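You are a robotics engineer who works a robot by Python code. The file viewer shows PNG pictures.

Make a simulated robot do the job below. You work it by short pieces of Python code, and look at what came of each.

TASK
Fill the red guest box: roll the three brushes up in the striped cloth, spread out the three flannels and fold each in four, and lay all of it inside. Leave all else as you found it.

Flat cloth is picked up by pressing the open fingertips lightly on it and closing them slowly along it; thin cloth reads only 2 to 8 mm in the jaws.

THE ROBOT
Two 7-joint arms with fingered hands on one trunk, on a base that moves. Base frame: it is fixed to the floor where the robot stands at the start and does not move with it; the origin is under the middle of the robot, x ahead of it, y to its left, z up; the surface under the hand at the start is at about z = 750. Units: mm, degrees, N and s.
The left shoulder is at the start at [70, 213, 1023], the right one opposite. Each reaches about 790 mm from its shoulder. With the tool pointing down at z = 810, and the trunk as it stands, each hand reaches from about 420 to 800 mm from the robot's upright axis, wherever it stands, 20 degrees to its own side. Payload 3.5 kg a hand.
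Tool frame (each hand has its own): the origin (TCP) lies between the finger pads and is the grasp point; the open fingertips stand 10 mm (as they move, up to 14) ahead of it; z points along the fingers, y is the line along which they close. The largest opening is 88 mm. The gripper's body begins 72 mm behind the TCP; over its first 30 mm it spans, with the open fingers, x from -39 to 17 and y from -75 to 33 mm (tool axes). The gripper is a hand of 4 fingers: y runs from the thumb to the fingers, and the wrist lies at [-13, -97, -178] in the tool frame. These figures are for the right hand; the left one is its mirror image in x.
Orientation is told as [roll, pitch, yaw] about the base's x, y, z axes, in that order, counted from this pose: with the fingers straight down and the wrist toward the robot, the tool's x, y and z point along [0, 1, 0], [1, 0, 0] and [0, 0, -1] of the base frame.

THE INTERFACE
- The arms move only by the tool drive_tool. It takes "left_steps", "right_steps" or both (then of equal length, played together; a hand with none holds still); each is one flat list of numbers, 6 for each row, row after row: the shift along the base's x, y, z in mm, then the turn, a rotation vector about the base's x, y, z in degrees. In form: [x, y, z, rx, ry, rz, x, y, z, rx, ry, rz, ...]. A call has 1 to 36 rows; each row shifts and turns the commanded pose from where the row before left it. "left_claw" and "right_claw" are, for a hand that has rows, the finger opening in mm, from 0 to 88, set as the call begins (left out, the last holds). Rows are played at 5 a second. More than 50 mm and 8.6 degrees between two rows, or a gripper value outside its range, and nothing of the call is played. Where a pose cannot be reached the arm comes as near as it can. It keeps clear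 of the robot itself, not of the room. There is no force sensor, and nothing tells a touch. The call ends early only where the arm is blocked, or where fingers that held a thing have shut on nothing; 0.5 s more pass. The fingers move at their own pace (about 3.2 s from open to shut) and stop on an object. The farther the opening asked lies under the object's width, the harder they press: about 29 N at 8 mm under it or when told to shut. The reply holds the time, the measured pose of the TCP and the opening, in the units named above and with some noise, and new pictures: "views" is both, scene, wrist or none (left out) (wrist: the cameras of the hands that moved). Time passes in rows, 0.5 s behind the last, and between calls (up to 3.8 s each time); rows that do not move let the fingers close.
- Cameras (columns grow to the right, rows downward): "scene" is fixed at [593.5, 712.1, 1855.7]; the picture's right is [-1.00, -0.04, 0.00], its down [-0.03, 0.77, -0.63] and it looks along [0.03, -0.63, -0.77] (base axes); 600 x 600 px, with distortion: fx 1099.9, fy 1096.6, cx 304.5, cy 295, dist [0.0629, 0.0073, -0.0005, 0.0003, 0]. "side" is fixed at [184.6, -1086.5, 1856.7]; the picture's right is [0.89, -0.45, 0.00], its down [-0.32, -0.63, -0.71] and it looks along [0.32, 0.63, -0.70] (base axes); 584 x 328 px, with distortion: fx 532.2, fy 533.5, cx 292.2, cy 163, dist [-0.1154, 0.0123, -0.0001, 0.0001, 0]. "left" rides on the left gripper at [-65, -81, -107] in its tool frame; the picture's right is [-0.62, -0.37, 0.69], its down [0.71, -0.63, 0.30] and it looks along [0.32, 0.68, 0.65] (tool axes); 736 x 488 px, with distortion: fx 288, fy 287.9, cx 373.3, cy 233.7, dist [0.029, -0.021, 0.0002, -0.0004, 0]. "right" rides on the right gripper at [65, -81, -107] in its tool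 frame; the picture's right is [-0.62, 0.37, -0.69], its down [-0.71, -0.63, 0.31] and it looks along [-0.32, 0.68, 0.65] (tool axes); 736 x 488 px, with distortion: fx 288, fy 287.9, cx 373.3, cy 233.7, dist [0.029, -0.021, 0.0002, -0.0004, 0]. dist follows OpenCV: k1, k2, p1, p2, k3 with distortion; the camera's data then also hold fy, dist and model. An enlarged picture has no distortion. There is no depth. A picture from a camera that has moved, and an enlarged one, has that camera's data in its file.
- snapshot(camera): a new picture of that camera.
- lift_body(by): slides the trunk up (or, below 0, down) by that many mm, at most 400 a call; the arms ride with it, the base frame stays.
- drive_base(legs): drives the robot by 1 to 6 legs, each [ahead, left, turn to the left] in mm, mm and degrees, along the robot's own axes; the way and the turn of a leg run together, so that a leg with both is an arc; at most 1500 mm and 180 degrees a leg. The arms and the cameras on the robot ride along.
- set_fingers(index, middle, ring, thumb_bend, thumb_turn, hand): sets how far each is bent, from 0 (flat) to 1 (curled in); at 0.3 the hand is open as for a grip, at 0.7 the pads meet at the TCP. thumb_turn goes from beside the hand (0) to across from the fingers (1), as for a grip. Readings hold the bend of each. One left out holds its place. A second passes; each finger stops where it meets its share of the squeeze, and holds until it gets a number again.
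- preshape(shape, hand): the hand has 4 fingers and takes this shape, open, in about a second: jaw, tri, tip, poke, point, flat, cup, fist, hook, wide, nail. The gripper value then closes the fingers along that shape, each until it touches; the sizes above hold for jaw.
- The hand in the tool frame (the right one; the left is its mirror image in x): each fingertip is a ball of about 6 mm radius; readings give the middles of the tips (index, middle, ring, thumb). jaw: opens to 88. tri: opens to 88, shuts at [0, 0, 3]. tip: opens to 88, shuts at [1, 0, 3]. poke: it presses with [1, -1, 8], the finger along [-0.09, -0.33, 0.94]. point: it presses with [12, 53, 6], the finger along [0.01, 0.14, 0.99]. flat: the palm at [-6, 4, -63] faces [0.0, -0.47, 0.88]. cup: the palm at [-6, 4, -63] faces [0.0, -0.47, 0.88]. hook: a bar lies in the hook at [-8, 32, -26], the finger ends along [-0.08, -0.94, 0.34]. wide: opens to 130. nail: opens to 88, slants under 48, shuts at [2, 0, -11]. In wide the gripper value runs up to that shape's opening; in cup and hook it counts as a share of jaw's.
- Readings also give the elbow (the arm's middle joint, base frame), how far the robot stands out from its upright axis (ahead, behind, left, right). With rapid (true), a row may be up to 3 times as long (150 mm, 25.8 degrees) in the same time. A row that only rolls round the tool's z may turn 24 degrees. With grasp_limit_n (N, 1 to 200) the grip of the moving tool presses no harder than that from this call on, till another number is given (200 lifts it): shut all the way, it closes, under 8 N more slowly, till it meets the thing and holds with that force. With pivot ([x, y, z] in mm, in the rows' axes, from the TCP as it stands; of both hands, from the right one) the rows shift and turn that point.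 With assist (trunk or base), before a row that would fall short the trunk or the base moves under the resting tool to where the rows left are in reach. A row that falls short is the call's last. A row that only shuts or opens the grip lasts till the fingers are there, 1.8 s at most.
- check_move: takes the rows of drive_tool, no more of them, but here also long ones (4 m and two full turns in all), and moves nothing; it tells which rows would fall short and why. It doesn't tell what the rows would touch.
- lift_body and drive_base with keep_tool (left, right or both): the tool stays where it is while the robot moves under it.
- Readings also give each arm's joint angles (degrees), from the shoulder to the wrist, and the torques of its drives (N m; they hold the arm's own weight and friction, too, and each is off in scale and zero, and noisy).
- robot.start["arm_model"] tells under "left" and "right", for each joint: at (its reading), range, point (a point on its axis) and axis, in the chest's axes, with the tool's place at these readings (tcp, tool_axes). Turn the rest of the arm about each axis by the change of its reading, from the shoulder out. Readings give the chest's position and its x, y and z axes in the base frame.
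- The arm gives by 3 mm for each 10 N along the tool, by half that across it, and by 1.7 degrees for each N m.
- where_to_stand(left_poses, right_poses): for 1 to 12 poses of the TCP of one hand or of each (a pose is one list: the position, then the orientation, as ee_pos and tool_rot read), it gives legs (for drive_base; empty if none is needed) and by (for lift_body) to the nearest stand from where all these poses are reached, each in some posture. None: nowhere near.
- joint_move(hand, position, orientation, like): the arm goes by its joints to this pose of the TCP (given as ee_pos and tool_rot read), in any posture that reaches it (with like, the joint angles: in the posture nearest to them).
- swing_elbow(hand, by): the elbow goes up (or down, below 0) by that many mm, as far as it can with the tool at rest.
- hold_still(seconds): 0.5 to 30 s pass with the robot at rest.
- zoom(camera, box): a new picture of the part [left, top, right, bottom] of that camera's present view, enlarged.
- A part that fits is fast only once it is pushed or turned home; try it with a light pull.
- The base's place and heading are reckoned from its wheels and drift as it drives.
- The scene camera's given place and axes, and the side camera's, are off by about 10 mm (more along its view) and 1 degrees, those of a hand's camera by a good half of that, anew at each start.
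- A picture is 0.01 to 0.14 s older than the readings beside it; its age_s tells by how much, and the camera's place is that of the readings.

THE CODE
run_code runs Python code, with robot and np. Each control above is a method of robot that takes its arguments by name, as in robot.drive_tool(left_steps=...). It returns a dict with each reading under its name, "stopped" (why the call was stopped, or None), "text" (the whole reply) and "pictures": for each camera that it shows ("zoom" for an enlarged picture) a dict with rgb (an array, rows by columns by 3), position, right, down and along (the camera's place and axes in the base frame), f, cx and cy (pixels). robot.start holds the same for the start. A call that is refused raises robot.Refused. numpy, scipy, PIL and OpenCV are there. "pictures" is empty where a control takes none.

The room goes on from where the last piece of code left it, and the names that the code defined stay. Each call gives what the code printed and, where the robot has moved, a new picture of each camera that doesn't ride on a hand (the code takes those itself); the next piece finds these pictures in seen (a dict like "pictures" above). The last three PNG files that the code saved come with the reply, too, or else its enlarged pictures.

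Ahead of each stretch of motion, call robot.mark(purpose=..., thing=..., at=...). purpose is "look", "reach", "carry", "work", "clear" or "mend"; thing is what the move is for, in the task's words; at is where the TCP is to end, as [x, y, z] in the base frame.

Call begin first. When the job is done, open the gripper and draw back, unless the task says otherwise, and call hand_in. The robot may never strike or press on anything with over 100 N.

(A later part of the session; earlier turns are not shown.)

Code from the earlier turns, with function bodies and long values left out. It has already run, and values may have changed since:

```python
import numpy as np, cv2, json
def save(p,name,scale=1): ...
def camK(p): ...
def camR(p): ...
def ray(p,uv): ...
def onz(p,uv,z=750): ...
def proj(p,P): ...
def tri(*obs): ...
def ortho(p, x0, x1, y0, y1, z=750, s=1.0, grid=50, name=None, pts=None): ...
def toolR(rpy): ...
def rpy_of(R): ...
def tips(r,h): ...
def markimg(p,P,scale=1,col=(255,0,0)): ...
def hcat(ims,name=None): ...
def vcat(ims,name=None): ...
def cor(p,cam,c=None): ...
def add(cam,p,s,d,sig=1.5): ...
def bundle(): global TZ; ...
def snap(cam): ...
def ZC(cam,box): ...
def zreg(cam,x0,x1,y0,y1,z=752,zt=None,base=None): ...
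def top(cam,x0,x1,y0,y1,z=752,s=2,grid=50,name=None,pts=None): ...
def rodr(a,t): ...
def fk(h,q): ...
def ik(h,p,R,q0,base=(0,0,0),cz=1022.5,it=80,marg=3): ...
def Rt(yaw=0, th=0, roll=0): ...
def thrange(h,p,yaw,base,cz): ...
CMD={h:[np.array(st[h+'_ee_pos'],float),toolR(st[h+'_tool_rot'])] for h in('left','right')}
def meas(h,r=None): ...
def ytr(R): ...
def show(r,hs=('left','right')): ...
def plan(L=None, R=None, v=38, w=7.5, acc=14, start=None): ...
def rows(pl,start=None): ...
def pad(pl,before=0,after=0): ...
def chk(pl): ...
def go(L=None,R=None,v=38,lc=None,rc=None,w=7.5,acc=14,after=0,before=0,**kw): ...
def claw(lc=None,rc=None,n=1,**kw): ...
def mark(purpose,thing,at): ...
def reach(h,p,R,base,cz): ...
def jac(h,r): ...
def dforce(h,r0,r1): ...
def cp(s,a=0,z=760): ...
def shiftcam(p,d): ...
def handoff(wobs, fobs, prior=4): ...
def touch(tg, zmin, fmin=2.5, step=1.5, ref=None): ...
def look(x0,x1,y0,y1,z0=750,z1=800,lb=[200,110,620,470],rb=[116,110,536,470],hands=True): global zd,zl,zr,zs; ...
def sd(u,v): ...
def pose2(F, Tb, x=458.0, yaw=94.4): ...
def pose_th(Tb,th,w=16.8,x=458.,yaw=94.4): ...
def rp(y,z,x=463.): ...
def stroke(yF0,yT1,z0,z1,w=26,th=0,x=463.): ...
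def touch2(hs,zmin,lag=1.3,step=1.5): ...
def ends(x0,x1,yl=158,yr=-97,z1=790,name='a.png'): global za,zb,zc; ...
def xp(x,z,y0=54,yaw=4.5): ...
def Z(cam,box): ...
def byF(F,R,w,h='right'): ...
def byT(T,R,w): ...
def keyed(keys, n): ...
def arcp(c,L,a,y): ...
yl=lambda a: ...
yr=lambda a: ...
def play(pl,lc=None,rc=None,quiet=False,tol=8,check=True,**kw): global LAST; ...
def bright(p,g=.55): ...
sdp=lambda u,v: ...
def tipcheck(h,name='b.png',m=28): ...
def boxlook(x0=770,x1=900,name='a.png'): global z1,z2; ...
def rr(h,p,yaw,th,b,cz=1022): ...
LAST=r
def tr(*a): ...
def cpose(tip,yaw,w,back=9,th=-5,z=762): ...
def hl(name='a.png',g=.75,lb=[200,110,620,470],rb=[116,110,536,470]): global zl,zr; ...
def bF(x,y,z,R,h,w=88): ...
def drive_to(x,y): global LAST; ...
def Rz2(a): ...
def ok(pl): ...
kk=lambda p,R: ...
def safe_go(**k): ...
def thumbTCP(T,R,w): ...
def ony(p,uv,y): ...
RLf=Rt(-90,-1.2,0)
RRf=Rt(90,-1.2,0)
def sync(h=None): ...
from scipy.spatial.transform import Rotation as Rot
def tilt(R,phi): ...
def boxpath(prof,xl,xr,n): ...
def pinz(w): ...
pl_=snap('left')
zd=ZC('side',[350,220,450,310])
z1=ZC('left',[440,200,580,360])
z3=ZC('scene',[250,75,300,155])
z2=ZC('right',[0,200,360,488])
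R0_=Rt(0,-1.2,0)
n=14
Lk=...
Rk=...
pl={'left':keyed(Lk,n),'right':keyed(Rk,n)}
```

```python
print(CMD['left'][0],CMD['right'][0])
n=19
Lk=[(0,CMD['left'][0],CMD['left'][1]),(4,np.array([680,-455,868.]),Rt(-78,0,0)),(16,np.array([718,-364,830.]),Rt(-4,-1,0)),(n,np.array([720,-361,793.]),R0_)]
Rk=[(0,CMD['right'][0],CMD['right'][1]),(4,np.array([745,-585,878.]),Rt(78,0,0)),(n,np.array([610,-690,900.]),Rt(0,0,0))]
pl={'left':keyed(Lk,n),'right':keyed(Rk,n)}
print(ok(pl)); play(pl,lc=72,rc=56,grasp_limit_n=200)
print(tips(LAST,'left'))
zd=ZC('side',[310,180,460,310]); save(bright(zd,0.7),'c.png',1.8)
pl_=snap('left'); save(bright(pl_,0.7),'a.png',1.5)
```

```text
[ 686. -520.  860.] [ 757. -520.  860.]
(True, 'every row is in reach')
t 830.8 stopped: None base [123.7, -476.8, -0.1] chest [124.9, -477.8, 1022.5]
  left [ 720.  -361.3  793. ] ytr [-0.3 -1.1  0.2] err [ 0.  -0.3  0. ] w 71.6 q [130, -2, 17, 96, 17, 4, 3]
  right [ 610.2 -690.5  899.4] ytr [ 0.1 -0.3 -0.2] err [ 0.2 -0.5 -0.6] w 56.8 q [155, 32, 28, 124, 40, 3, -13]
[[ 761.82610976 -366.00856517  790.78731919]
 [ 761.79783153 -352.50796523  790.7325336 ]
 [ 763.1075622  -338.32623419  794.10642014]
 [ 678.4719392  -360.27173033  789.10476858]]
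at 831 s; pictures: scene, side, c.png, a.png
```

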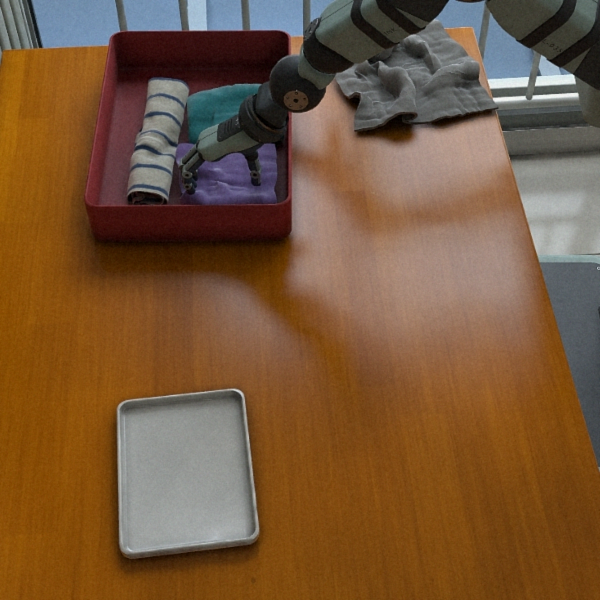

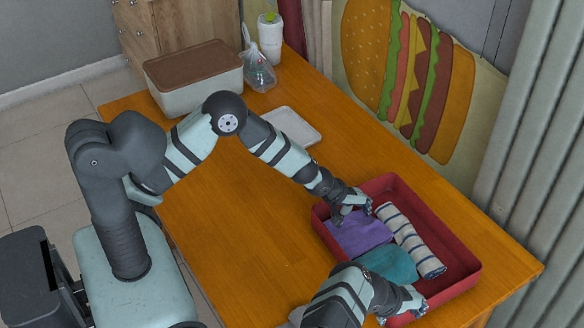

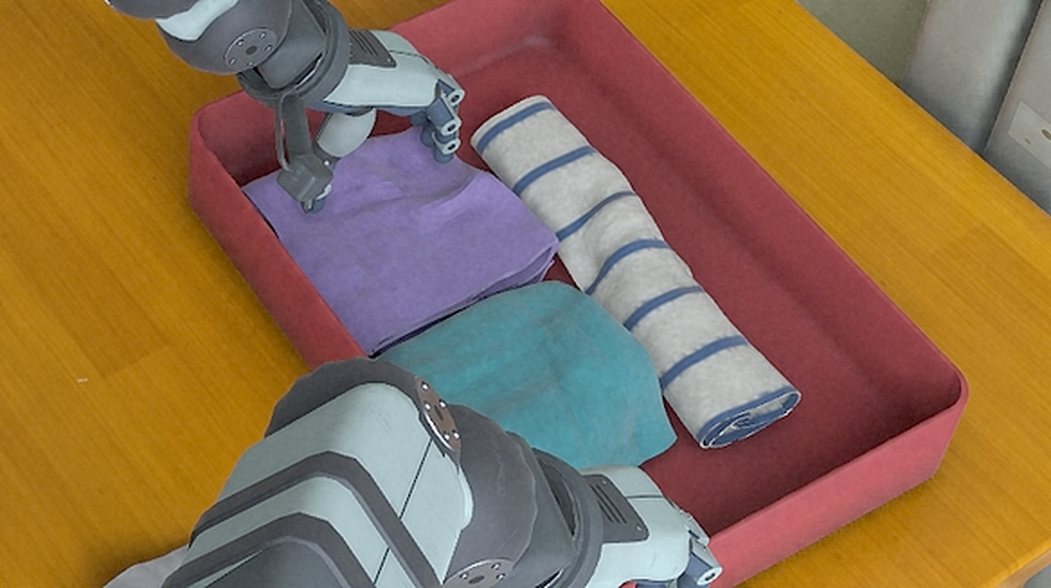

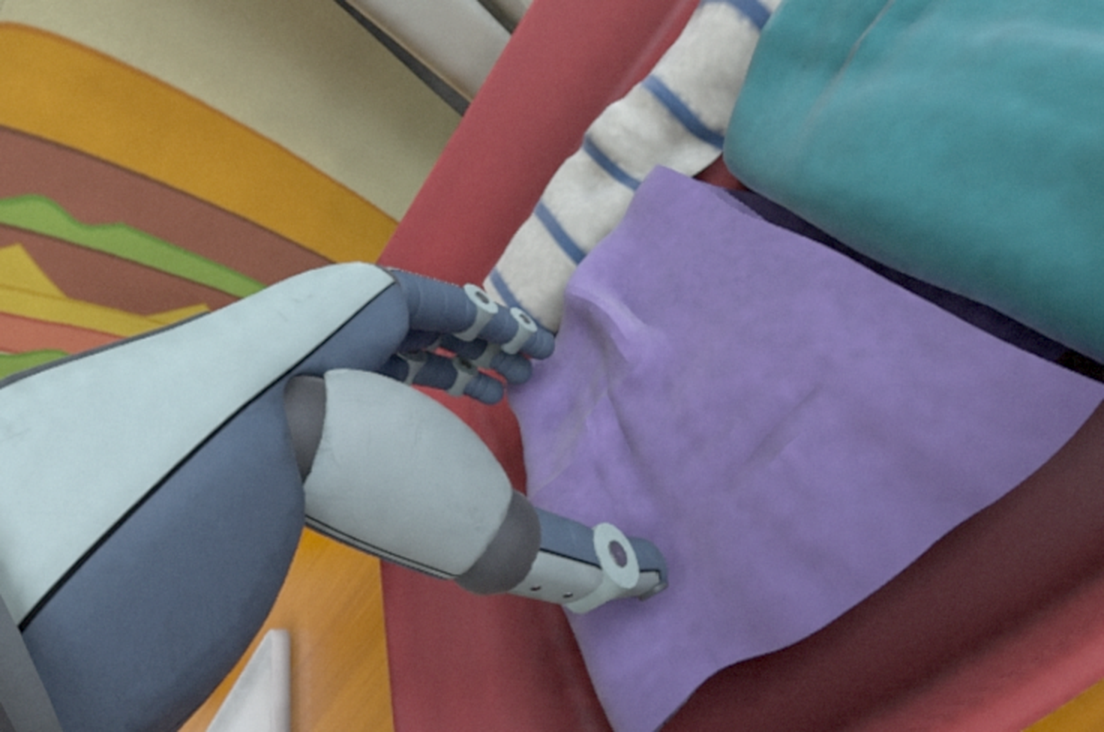

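```python
go(L=[(np.array([720,-359,779.]),R0_)],v=8,acc=5)
r=touch2(['left'],772,lag=1.2)
print(tips(LAST,'left'))
z=CMD['left'][0][2]
go(L=[(np.array([720,-335,z]),R0_)],v=6,acc=4,after=1)
zd=ZC('side',[310,180,460,310]); save(bright(zd,0.7),'c.png',1.8)
pl_=snap('left'); save(bright(pl_,0.7),'a.png',1.5)
```

```text
t 832.1 stopped: None base [123.7, -476.8, -0.1] chest [124.6, -477.9, 1022.6]
  left [ 720.2 -359.6  779.2] ytr [-0.3 -1.2  0.2] err [ 0.2 -0.6  0.2] w 71.3 q [128, -2, 17, 95, 17, 6, 3]
{'left': (779.0, 0.2)}
{'left': (777.5, 0.6)}
{'left': (776.0, 0.6)}
{'left': (774.5, 1.5)}
[[ 761.63357839 -363.90860428  773.9334171 ]
 [ 761.69896119 -349.90988722  774.2821946 ]
 [ 762.90343824 -336.2262126   777.25646492]
 [ 677.0766243  -359.56583136  772.02767872]]
t 835.9 stopped: None base [123.7, -476.8, -0.1] chest [124.6, -478.1, 1022.5]
  left [ 719.6 -335.9  775.1] ytr [-0.3 -1.1  0.2] err [-0.4 -0.9  0.6] w 70.2 q [128, 1, 14, 96, 14, 7, 0]
at 836 s; pictures: scene, side, c.png, a.png
```

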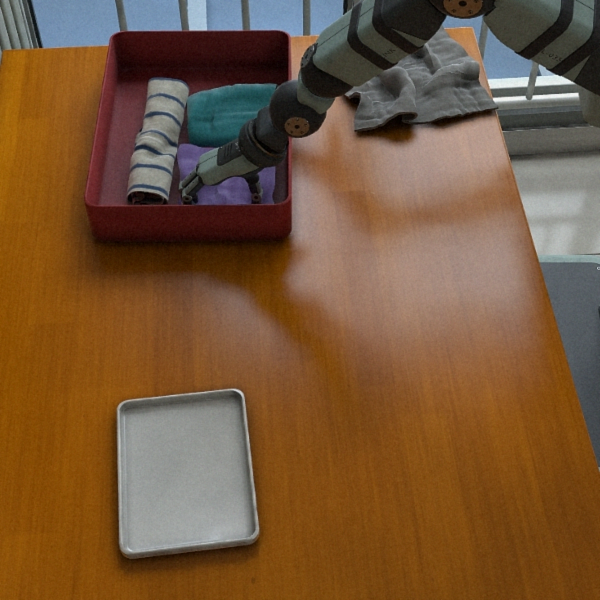

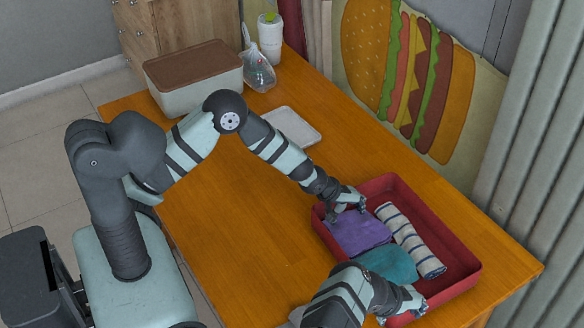

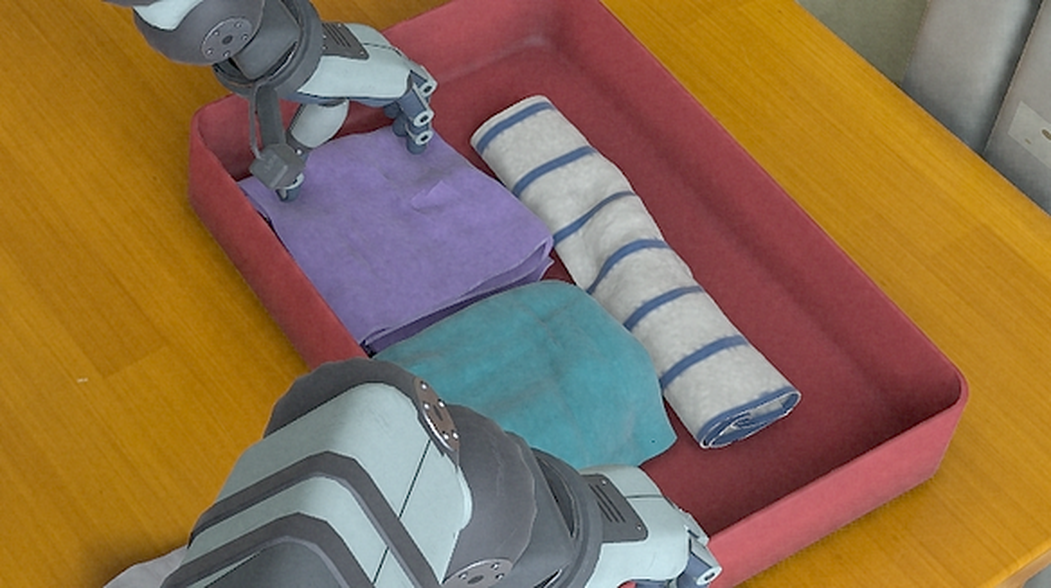

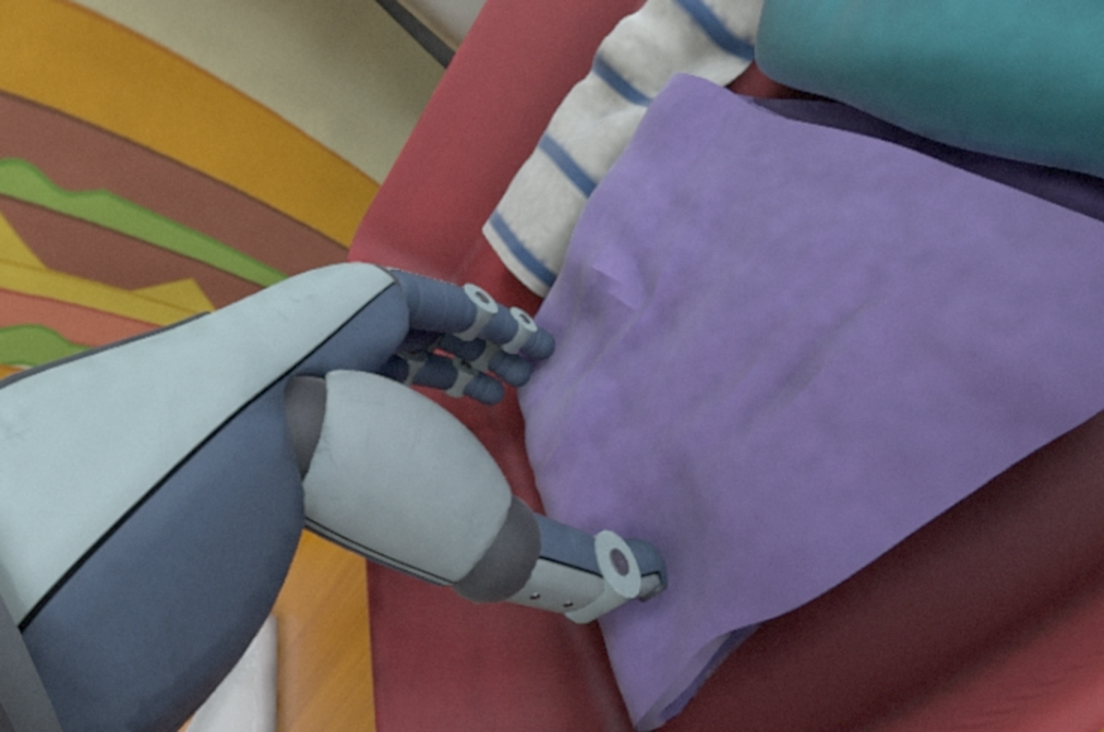

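```python
mark('mend','teal flannel, smooth it',[697,-585,812])
RH=Rt(0,-1.2,20); n=13
Lk=[(0,CMD['left'][0],CMD['left'][1]),(2,np.array([719,-338,798.]),R0_),(7,np.array([706,-470,845.]),Rt(0,-1,10)),(11,np.array([697,-580,835.]),RH),(n,np.array([697,-590,815.]),RH)]
Rk=[(0,CMD['right'][0],CMD['right'][1]),(8,np.array([530,-795,930.]),Rt(0,0,0)),(n,np.array([530,-795,930.]),Rt(0,0,0))]
pl={'left':keyed(Lk,n),'right':keyed(Rk,n)}
print(ok(pl))
play({h:pl[h][:3] for h in pl},quiet=True)
play({h:pl[h][3:] for h in pl},lc=46,grasp_limit_n=200)
print(tips(LAST,'left'))
zd=ZC('side',[340,220,460,320]); save(bright(zd,0.7),'c.png',1.8)
pl_=snap('left'); save(bright(pl_,0.7),'a.png',1.5)
z1=ZC('left',[280,260,560,488]); save(bright(z1,0.6),'b.png',1.6)
```

```text
(False, "left hand would fall short: row 10, 11 (row 10: the arm would meet the robot's body; short by 29.0 mm and 3.0 degrees; no clear posture reaches the last pose fr")
left hand would fall short: row 7, 8 (row 7: the arm would meet the robot's body; short by 29.0 mm and 3.0 degrees; no clear posture reaches the last pose from here; it does with the base 0.0 mm ahead and -100.0 to the left; it does with the tool turned by [0.0, -14.0, -5.0] degrees about the base axes; with assist the robot looks for a place from which the rows are in reach)
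left fingertips at the last pose, as now bent (base frame): [[739.0, -594.0, 811.0], [739.0, -580.0, 816.0], [740.0, -569.0, 824.0], [655.0, -590.0, 811.0]]
right fingertips at the last pose, as now bent (base frame): [[564.0, -791.0, 927.0], [564.0, -805.0, 927.0], [565.0, -819.0, 930.0], [495.0, -796.0, 927.0]]
Traceback (most recent call last):
  File "code297", line 8, in <module>
    play({h:pl[h][3:] for h in pl},lc=46,grasp_limit_n=200)
    ~~~~^^^^^^^^^^^^^^^^^^^^^^^^^^^^^^^^^^^^^^^^^^^^^^^^^^^
  File "code120", line 9, in play
    if not t.startswith('every row'): print(t); raise RuntimeError('not in reach; nothing played of this part')
                                                ^^^^^^^^^^^^^^^^^^^^^^^^^^^^^^^^^^^^^^^^^^^^^^^^^^^^^^^^^^^^^^^
RuntimeError: not in reach; nothing played of this part
at 838 s; pictures: scene, side
```

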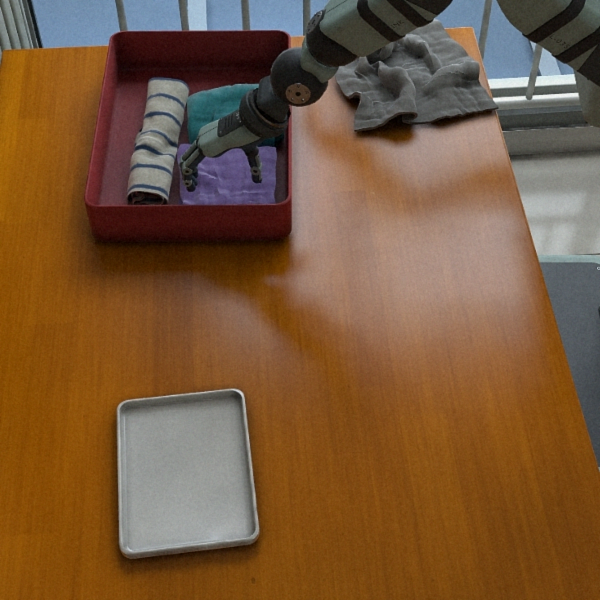

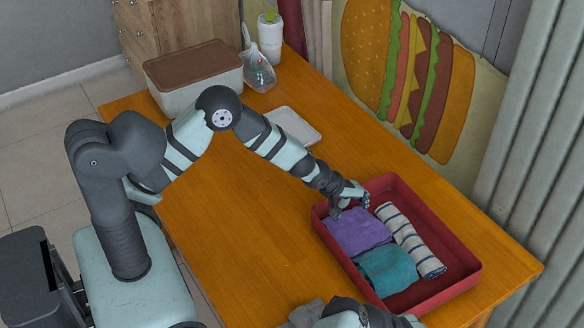

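```python
print(CMD['left'][0],CMD['right'][0])
zd=ZC('side',[352,238,432,303]); save(bright(zd,0.7),'c.png',2)
pr_=snap('right'); z2=ZC('right',[0,0,736,488]); save(bright(pr_,0.7),'a.png',1.5)
pl_=snap('left'); save(bright(pl_,0.7),'b.png',1.5)
```

```text
[ 717.54353873 -349.0258707   809.68025806] [ 565.75721154 -748.06865986  916.59104567]
at 838 s; pictures: c.png, a.png, b.png
```

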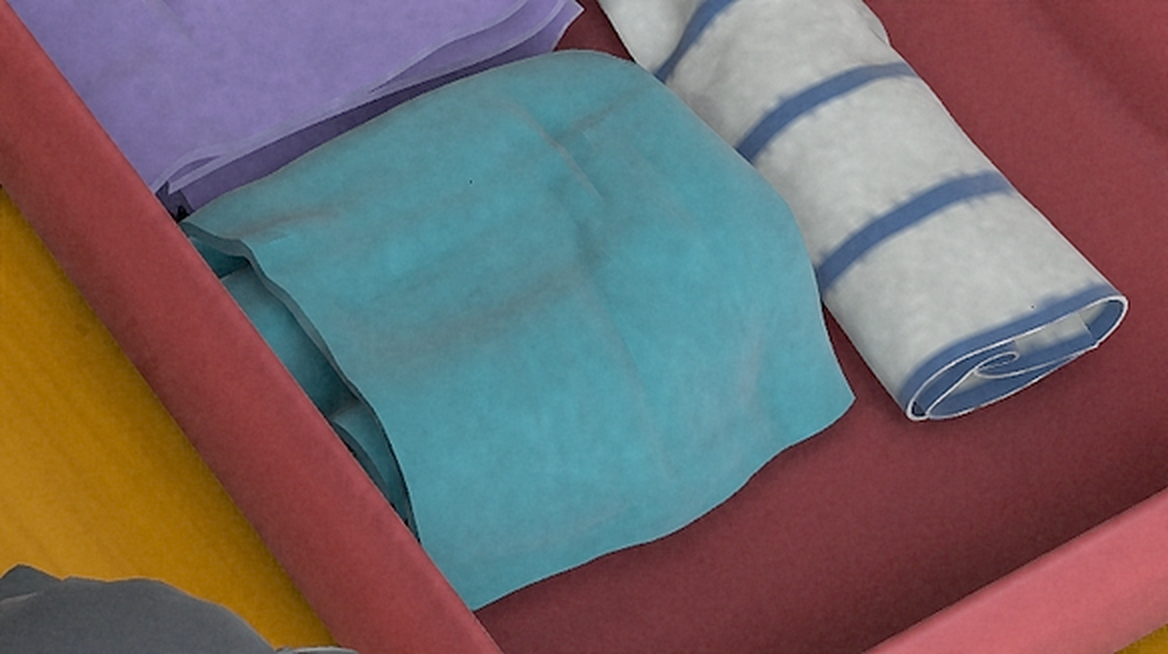

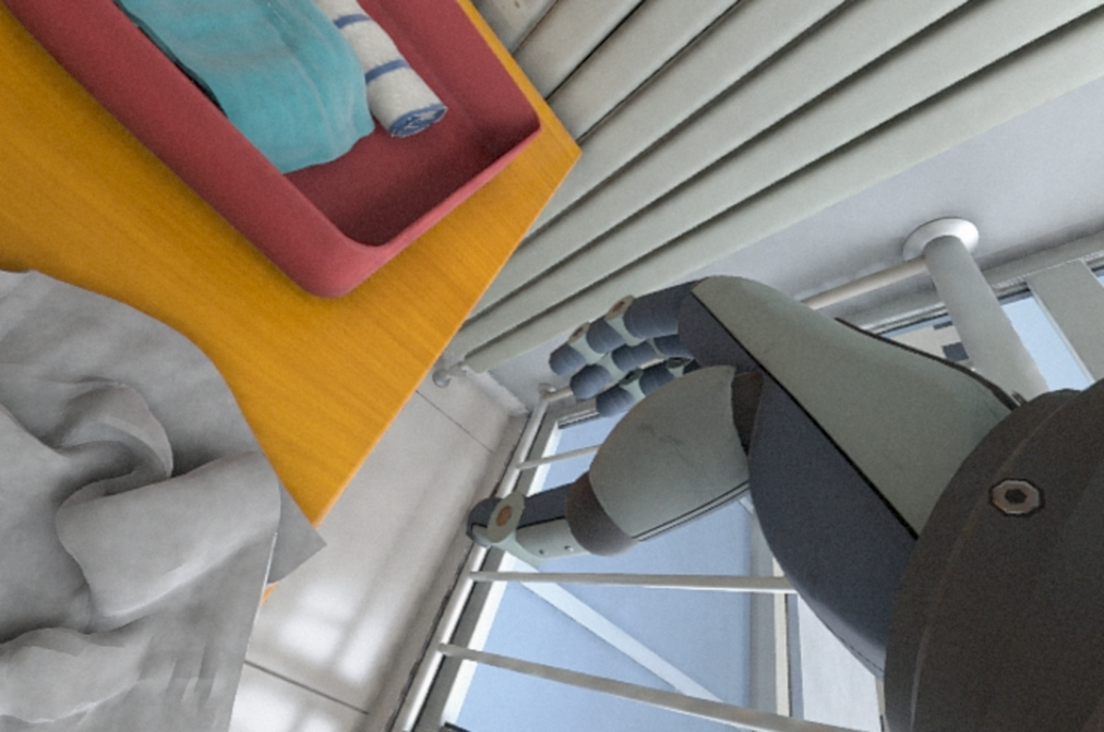

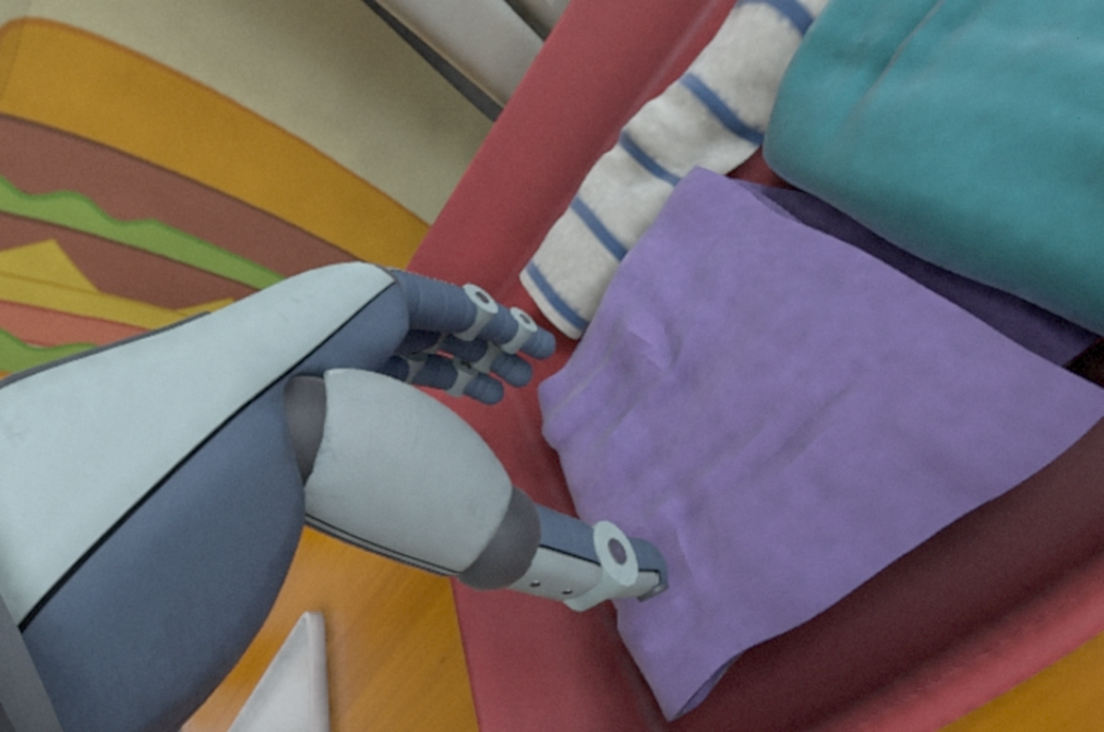

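```python
mark('mend','teal flannel, smooth it',[706,-538,775])
n=12
Lk=[(0,CMD['left'][0],CMD['left'][1]),(4,np.array([700,-335,865.]),R0_),(10,np.array([640,-300,900.]),R0_),(n,np.array([640,-300,900.]),R0_)]
Rk=[(0,CMD['right'][0],CMD['right'][1]),(6,np.array([685,-625,880.]),R0_),(9,np.array([704,-592,835.]),R0_),(n,np.array([706,-584,803.]),R0_)]
pl={'left':keyed(Lk,n),'right':keyed(Rk,n)}
print(ok(pl)); play(pl,rc=64,grasp_limit_n=200)
Rk=[(0,CMD['right'][0],CMD['right'][1]),(3,np.array([706,-564,797.]),R0_),(6,np.array([706,-548,788.]),R0_),(9,np.array([706,-538,777.5]),R0_)]
play({'right':keyed(Rk,9)})
print(tips(LAST,'right'))
zd=ZC('side',[340,220,460,320]); save(bright(zd,0.7),'c.png',1.8)
pr_=snap('right'); save(bright(pr_,0.7),'a.png',1.5)
zs=ZC('scene',[170,50,300,180]); save(bright(zs,0.55),'b.png',1.5)
```

```text
(True, 'every row is in reach')
t 840.4 stopped: None base [123.7, -476.8, -0.1] chest [125.0, -476.7, 1022.3]
  left [ 640.2 -300.9  900.5] ytr [ 0.2 -1.1  0.3] err [ 0.2 -0.9  0.5] w 72.8 q [157, 8, 14, 119, 16, -1, -1]
  right [ 706.  -584.2  802.9] ytr [ 0.  -1.3 -0.3] err [ 0.  -0.2 -0.1] w 64.7 q [124, 12, 39, 98, 39, 10, -8]
t 842.7 stopped: None base [123.7, -476.9, -0.1] chest [124.2, -477.3, 1022.6]
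  right [ 706.  -540.2  779.7] ytr [-0.1 -1.4  0.1] err [ 0.  -2.2  2.2] w 62.1 q [120, 5, 41, 93, 40, 11, -3]
[[ 742.27709634 -535.95755595  777.29293763]
 [ 743.24386576 -549.55994141  777.69352041]
 [ 743.35853977 -563.76450489  780.1728805 ]
 [ 668.35467319 -541.93098031  776.87633629]]
at 843 s; pictures: scene, side, c.png, a.png, b.png
```

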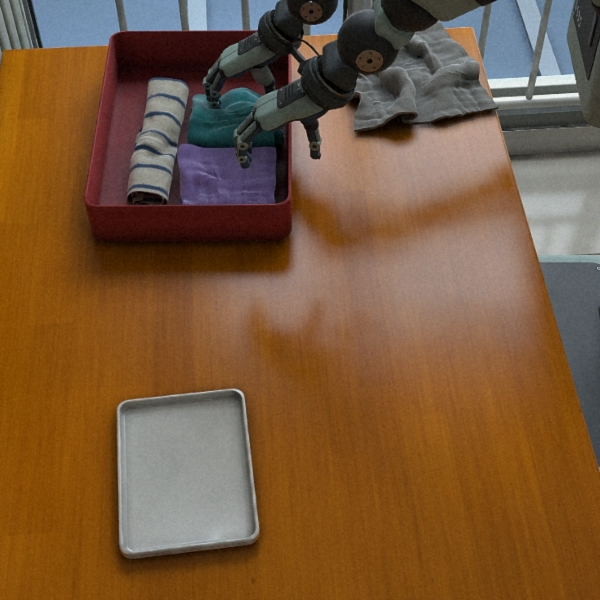

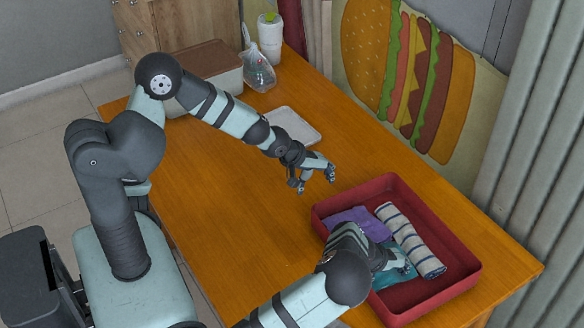

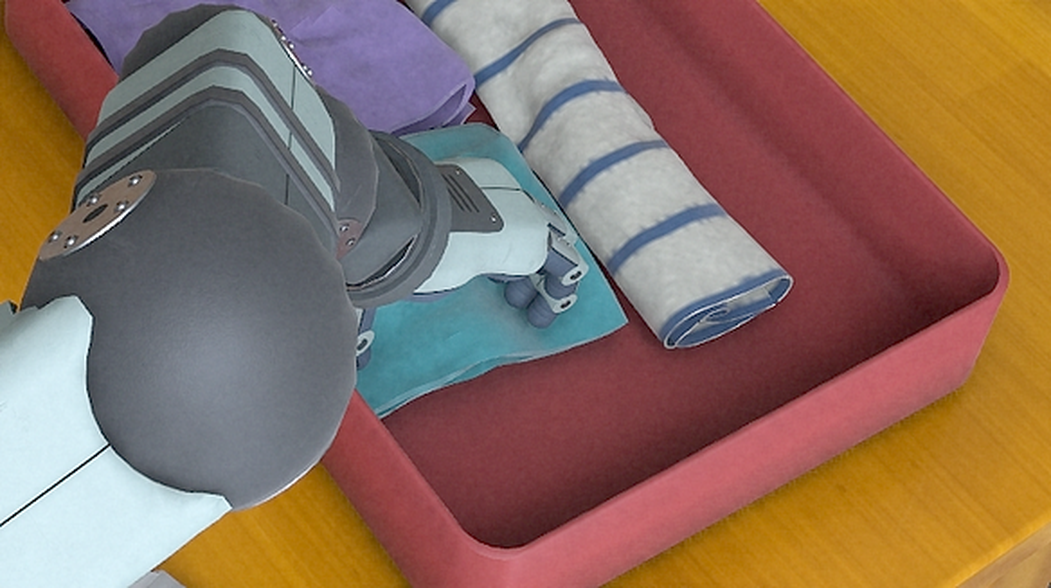

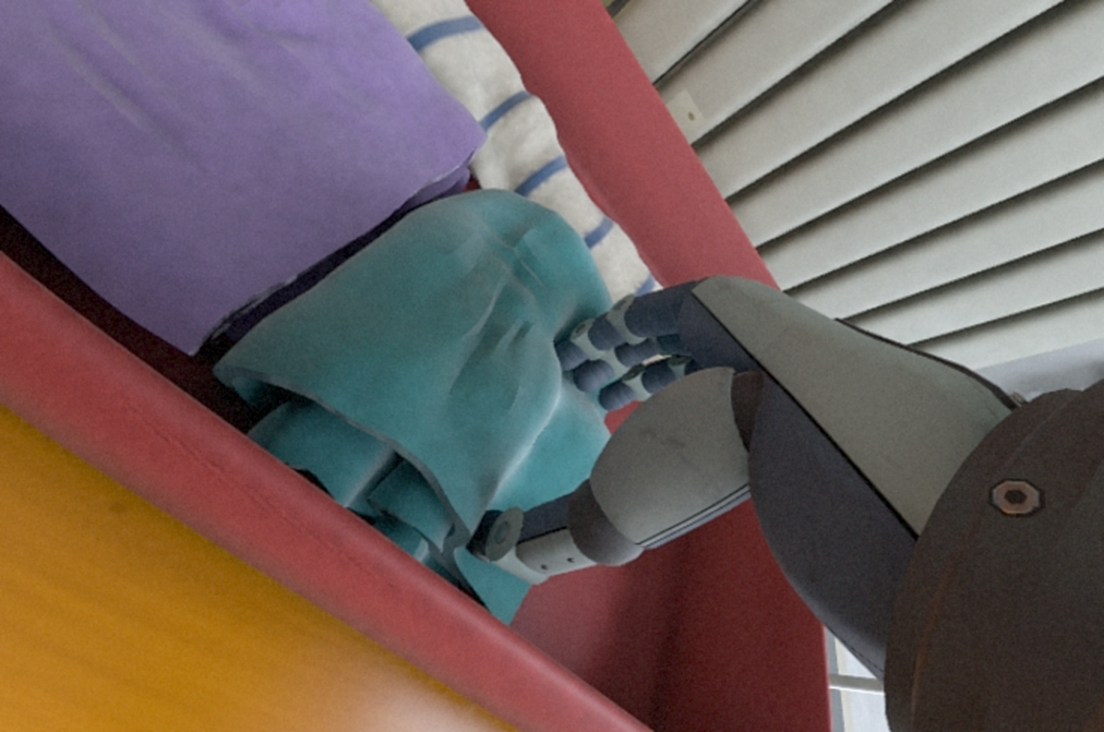

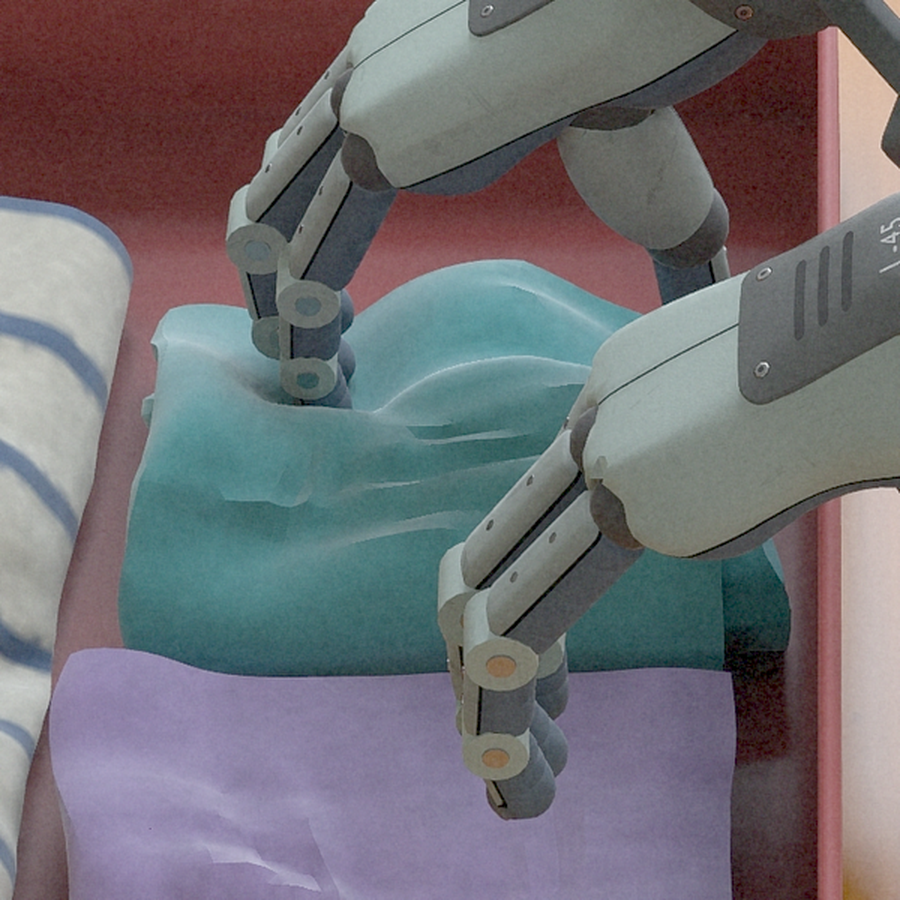

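```python
mark('mend','teal flannel, take it by the spine again',[757,-482,830])
n=18
Lk=[(0,CMD['left'][0],CMD['left'][1]),(13,np.array([680,-425,862.]),Rt(-84,-1,0)),(n,np.array([683,-478,828.]),RLf)]
Rk=[(0,CMD['right'][0],CMD['right'][1]),(2,np.array([706,-541,800.]),R0_),(5,np.array([722,-548,838.]),Rt(18,-1,0)),(15,np.array([757,-512,845.]),Rt(88,-1,0)),(n,np.array([757,-478,828.]),RRf)]
pl={'left':keyed(Lk,n),'right':keyed(Rk,n)}
def steps(pl):
    for h in pl:
        P=[CMD[h][0]]+[p for p,R in pl[h]]; Rs=[CMD[h][1]]+[R for p,R in pl[h]]
        print(h,'max step',max(np.linalg.norm(P[i+1]-P[i]) for i in range(len(P)-1)).round(1),'max turn',max(np.degrees(np.linalg.norm(Rot.from_matrix(Rs[i+1]@Rs[i].T).as_rotvec())) for i in range(len(P)-1)).round(1))
steps(pl); print(ok(pl))
```

```text
left max step 13.4 max turn 10.0
right max step 17.0 max turn 9.0
(True, 'every row is in reach')
at 843 s; pictures: scene, side
```

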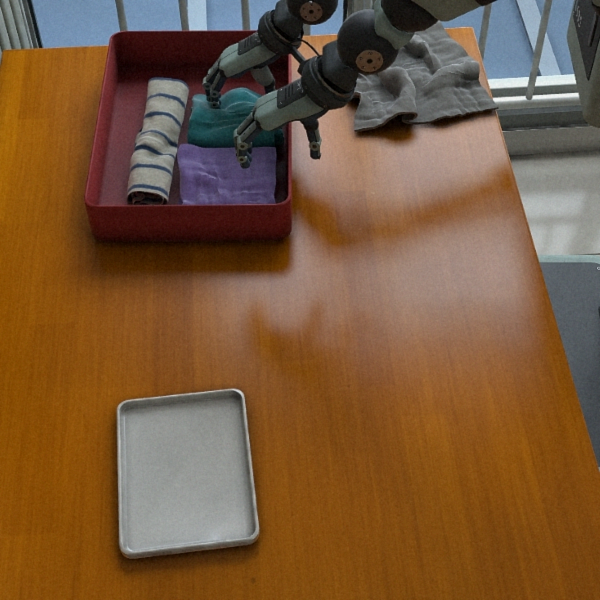

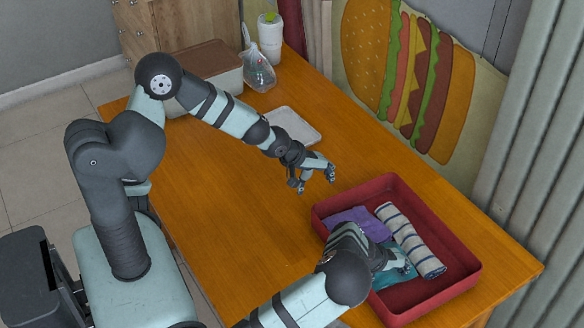

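```python
n=22
Lk=[(0,CMD['left'][0],CMD['left'][1]),(8,np.array([658,-345,888.]),Rt(-40,-1,0)),(17,np.array([680,-435,858.]),Rt(-86,-1,0)),(n,np.array([683,-478,828.]),RLf)]
Rk=[(0,CMD['right'][0],CMD['right'][1]),(2,np.array([706,-541,800.]),R0_),(5,np.array([720,-548,838.]),Rt(14,-1,0)),(18,np.array([757,-508,845.]),Rt(87,-1,0)),(n,np.array([757,-478,828.]),RRf)]
pl={'left':keyed(Lk,n),'right':keyed(Rk,n)}
steps(pl); print(ok(pl))
play({h:pl[h][:3] for h in pl},quiet=True)
play({h:pl[h][3:] for h in pl},lc=46,rc=46,grasp_limit_n=200)
pr_=snap('right'); pl_=snap('left')
z1=ZC('left',[300,130,660,430]); z2=ZC('right',[0,180,380,488])
hcat([bright(z1,0.65),bright(z2,0.7)],'a.png')
zs=ZC('scene',[170,50,300,180]); save(bright(zs,0.55),'b.png',1.5)
zd=ZC('side',[350,220,450,310]); save(bright(zd,0.7),'c.png',1.8)
```

```text
left max step 11.9 max turn 6.3
right max step 16.7 max turn 7.1
(True, 'every row is in reach')
t 849.7 stopped: None base [123.7, -476.8, -0.1] chest [126.0, -476.9, 1022.3]
  left [ 683.5 -478.9  828.5] ytr [-90.1  -1.   -0.1] err [ 0.5 -0.9  0.5] w 45.2 q [119, 3, 22, 69, -24, -44, -64]
  right [ 757.6 -479.   828. ] ytr [89.9 -1.1  0.2] err [ 0.6 -1.   0. ] w 45.2 q [99, -2, 36, 27, -7, -68, -76]
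at 850 s; pictures: scene, side, a.png, b.png, c.png
```

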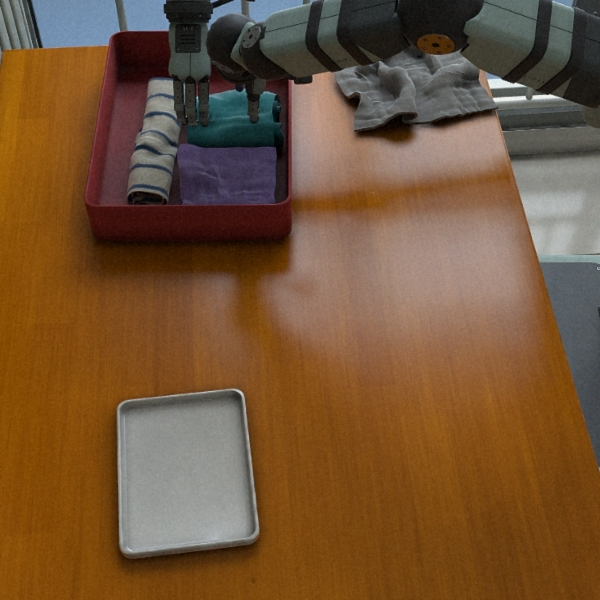

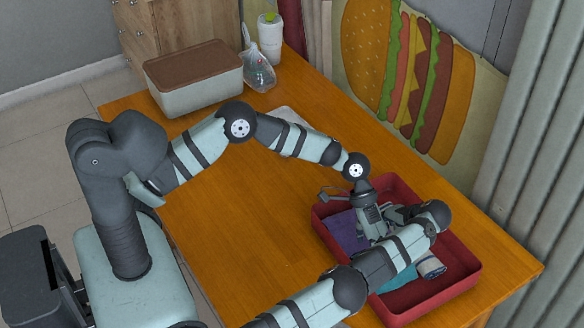

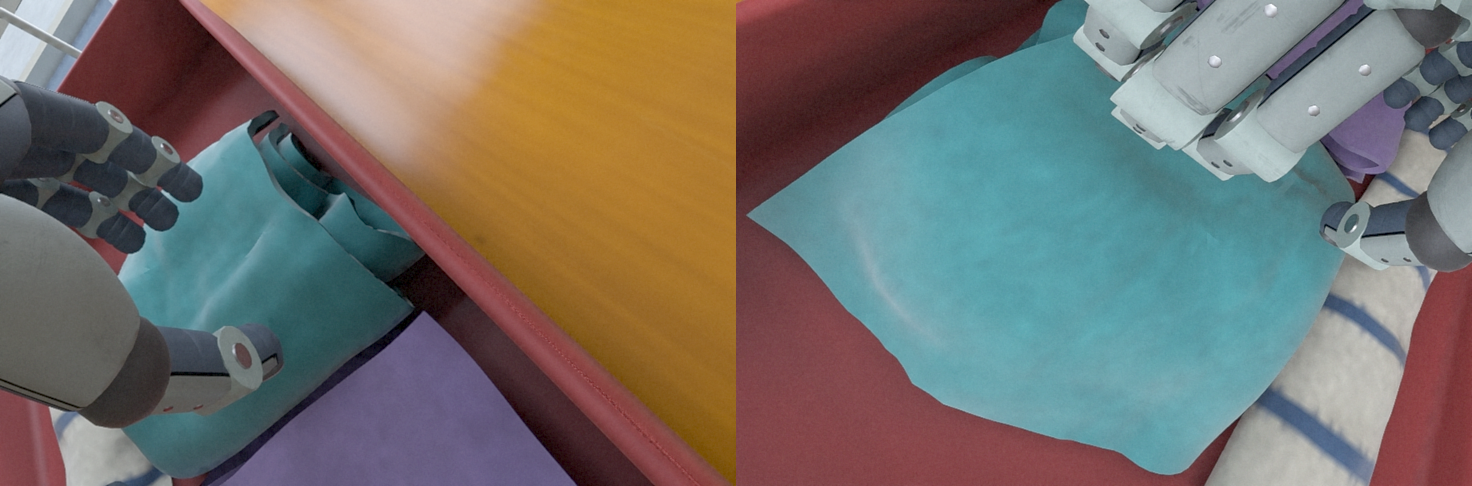

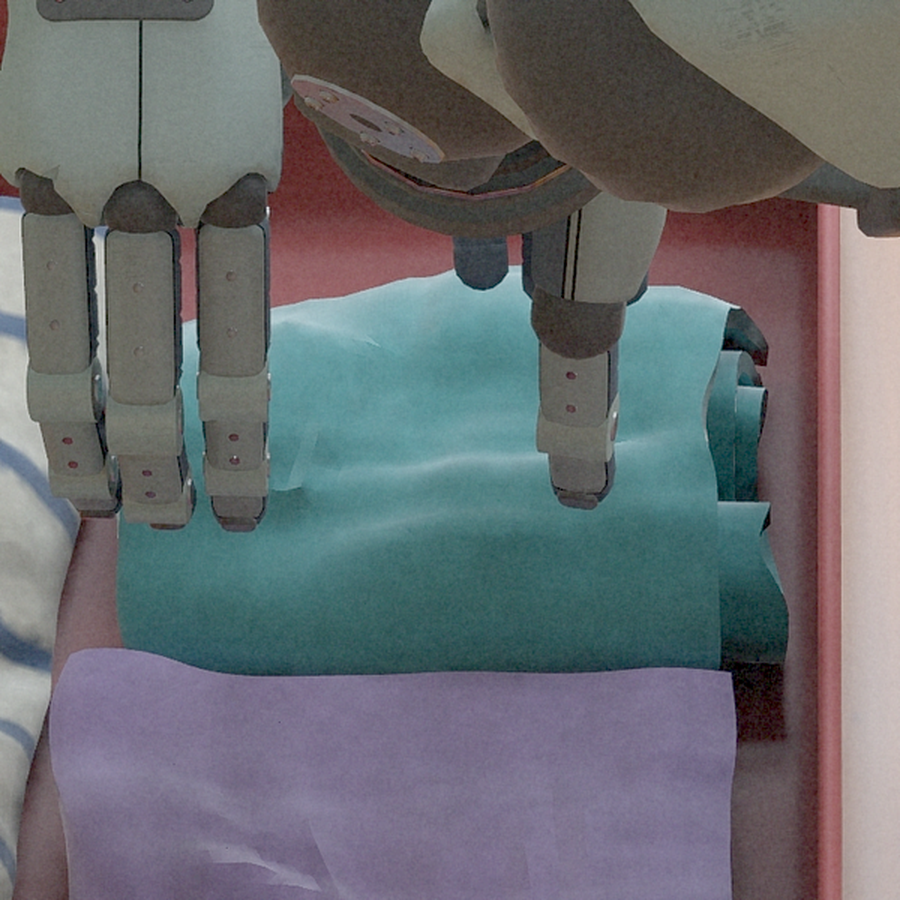

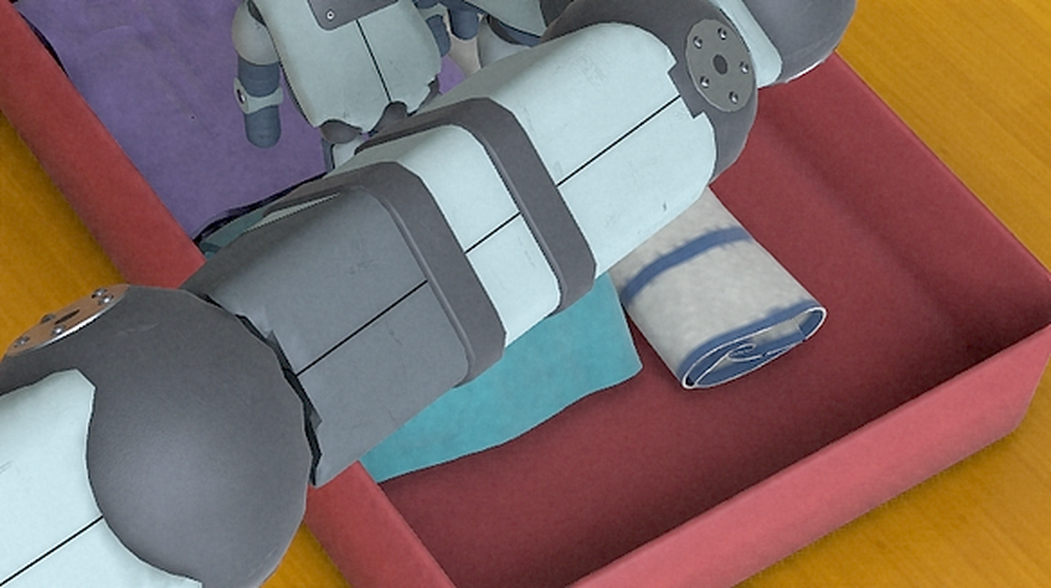

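```python
print('purple corner',tr((zs,(731/1.5,672/1.5)),(z1,(424,311))))
print('inner nose',tr((zs,(785/1.5,660/1.5)),(z1,(425,256))))
print('L1 corner',tr((zs,(767/1.5,364/1.5)),(z2,(748-736,215))))
for uv in [(413,307),(340,365),(260,432),(200,476)]: print(uv,onz(z1,uv,766),onz(z1,uv,774))
for uv in [(424,311),(340,376),(260,448),(225,480)]: print('p',uv,onz(z1,uv,772))
z4=ZC('left',[400,270,580,440]); save(bright(z4,0.55),'a.png',1.7)
```

```text
purple corner (array([ 654.4, -443.2,  780.9]), [0.5, 0.5])
inner nose (array([ 644.5, -458.9,  770. ]), [0.0, 0.0])
L1 corner (array([ 650.3, -570.6,  754.4]), [2.1, 2.1])
(413, 307) [ 659.12851758 -450.45010207  766.        ] [ 657.30298517 -447.92850161  774.        ]
(340, 365) [ 692.15807784 -450.53319023  766.        ] [ 688.71274612 -448.00751506  774.        ]
(260, 432) [ 734.73736203 -449.69488315  766.        ] [ 729.20390397 -447.21031931  774.        ]
(200, 476) [ 770.3600449  -450.79837171  766.        ] [ 763.07961847 -448.2596918   774.        ]
p (424, 311) [ 655.89311985 -445.68557156  772.        ]
p (340, 376) [ 691.70596884 -445.96700029  772.        ]
p (260, 448) [ 733.44845192 -443.66058984  772.        ]
p (225, 480) [ 753.84668784 -442.40537891  772.        ]
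at 850 s; pictures: a.png
```

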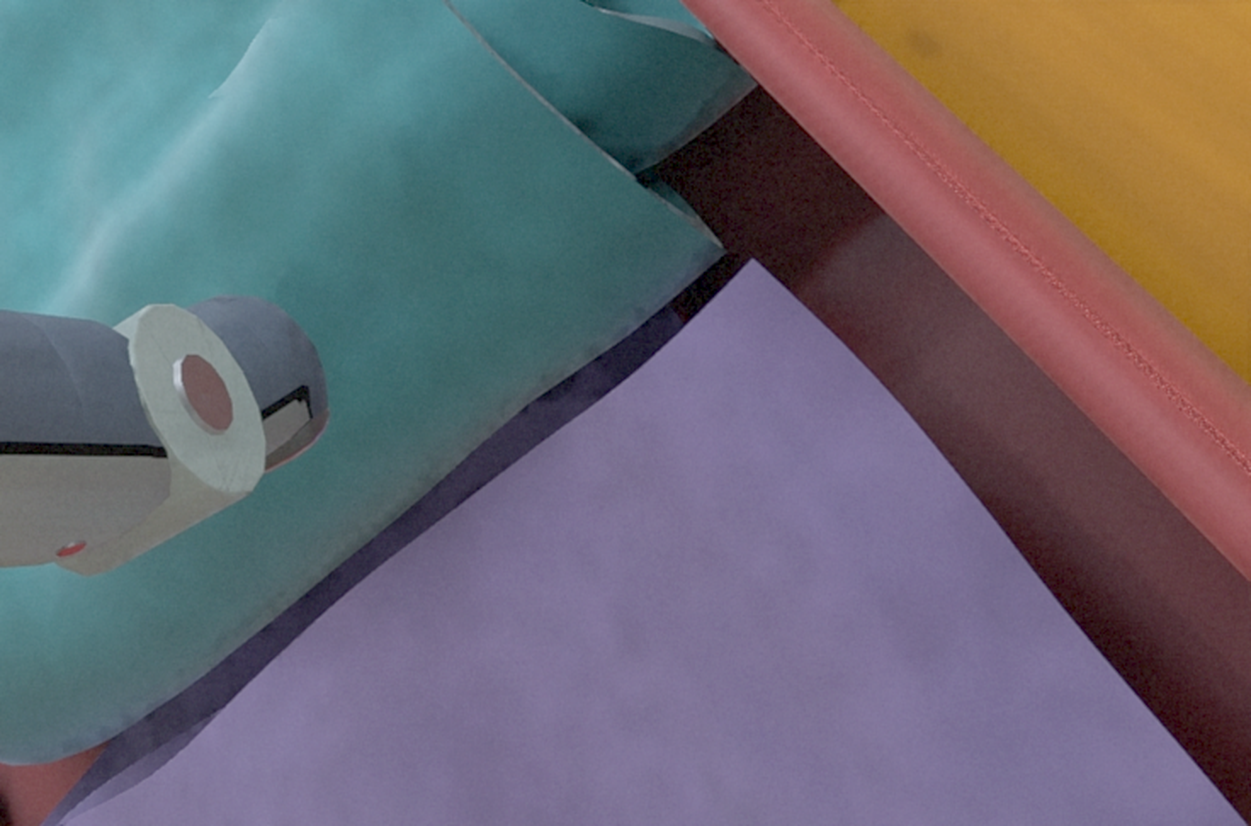

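```python
mark('mend','teal flannel, draw it back from the purple one',[757,-600,790])
RLs=tilt(Rt(-90,0,0),-9); RRs=tilt(Rt(90,0,0),-9)
n=10
Lk=[(0,CMD['left'][0],CMD['left'][1]),(5,np.array([682,-546,818.]),RLs),(n,np.array([682,-550,777.]),RLs)]
Rk=[(0,CMD['right'][0],CMD['right'][1]),(5,np.array([757,-546,818.]),RRs),(n,np.array([757,-550,777.]),RRs)]
pl={'left':keyed(Lk,n),'right':keyed(Rk,n)}
steps(pl); print(ok(pl)); play(pl,lc=62,rc=62,grasp_limit_n=200)
print(tips(LAST,'left'),tips(LAST,'right'))
r=touch2(['left','right'],771,lag=1.2)
print(tips(LAST,'left'),tips(LAST,'right'))
hl()
```

```text
left max step 19.6 max turn 3.0
right max step 19.6 max turn 2.3
(True, 'every row is in reach')
t 852.7 stopped: None base [123.7, -476.8, -0.1] chest [125.6, -477.8, 1022.3]
  left [ 682.6 -551.6  777.2] ytr [-90.2   9.    0.2] err [ 0.6 -1.6  0.2] w 64.7 q [111, -13, 21, 55, -16, -45, -59]
  right [ 757.2 -551.   777.5] ytr [89.9 -9.   0. ] err [ 0.2 -1.   0.5] w 60.9 q [93, 10, 39, 31, -15, -67, -82]
[[ 677.8821975  -588.34779371  768.32351439]
 [ 691.58447673 -587.79484487  768.36583999]
 [ 705.5707817  -588.11816711  772.01669416]
 [ 683.84391357 -513.57196687  779.98771868]] [[ 752.06447259 -514.05542578  780.81885436]
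 [ 766.26515067 -513.67930758  779.56614641]
 [ 780.86402775 -514.33543443  782.90864332]
 [ 757.43684541 -587.18513782  769.44024161]]
{'left': (777.0, 0.2), 'right': (777.0, 0.5)}
{'left': (775.5, 0.9), 'right': (775.5, 0.3)}
{'left': (774.0, 1.3), 'right': (774.0, 0.4)}
{'left': (774.0, 1.2), 'right': (772.5, 0.9)}
[[ 677.98225177 -587.83224543  766.25936259]
 [ 691.68453074 -587.27937137  766.30273668]
 [ 705.67081347 -587.60906509  769.95310619]
 [ 683.23739126 -513.84046339  779.04293404]] [[ 752.4919785  -512.05208044  774.91061423]
 [ 765.79352903 -512.68583013  775.69618065]
 [ 780.69926592 -513.40670672  778.89607826]
 [ 757.39598529 -586.25623192  765.21346924]]
at 855 s; pictures: scene, side, a.png
```

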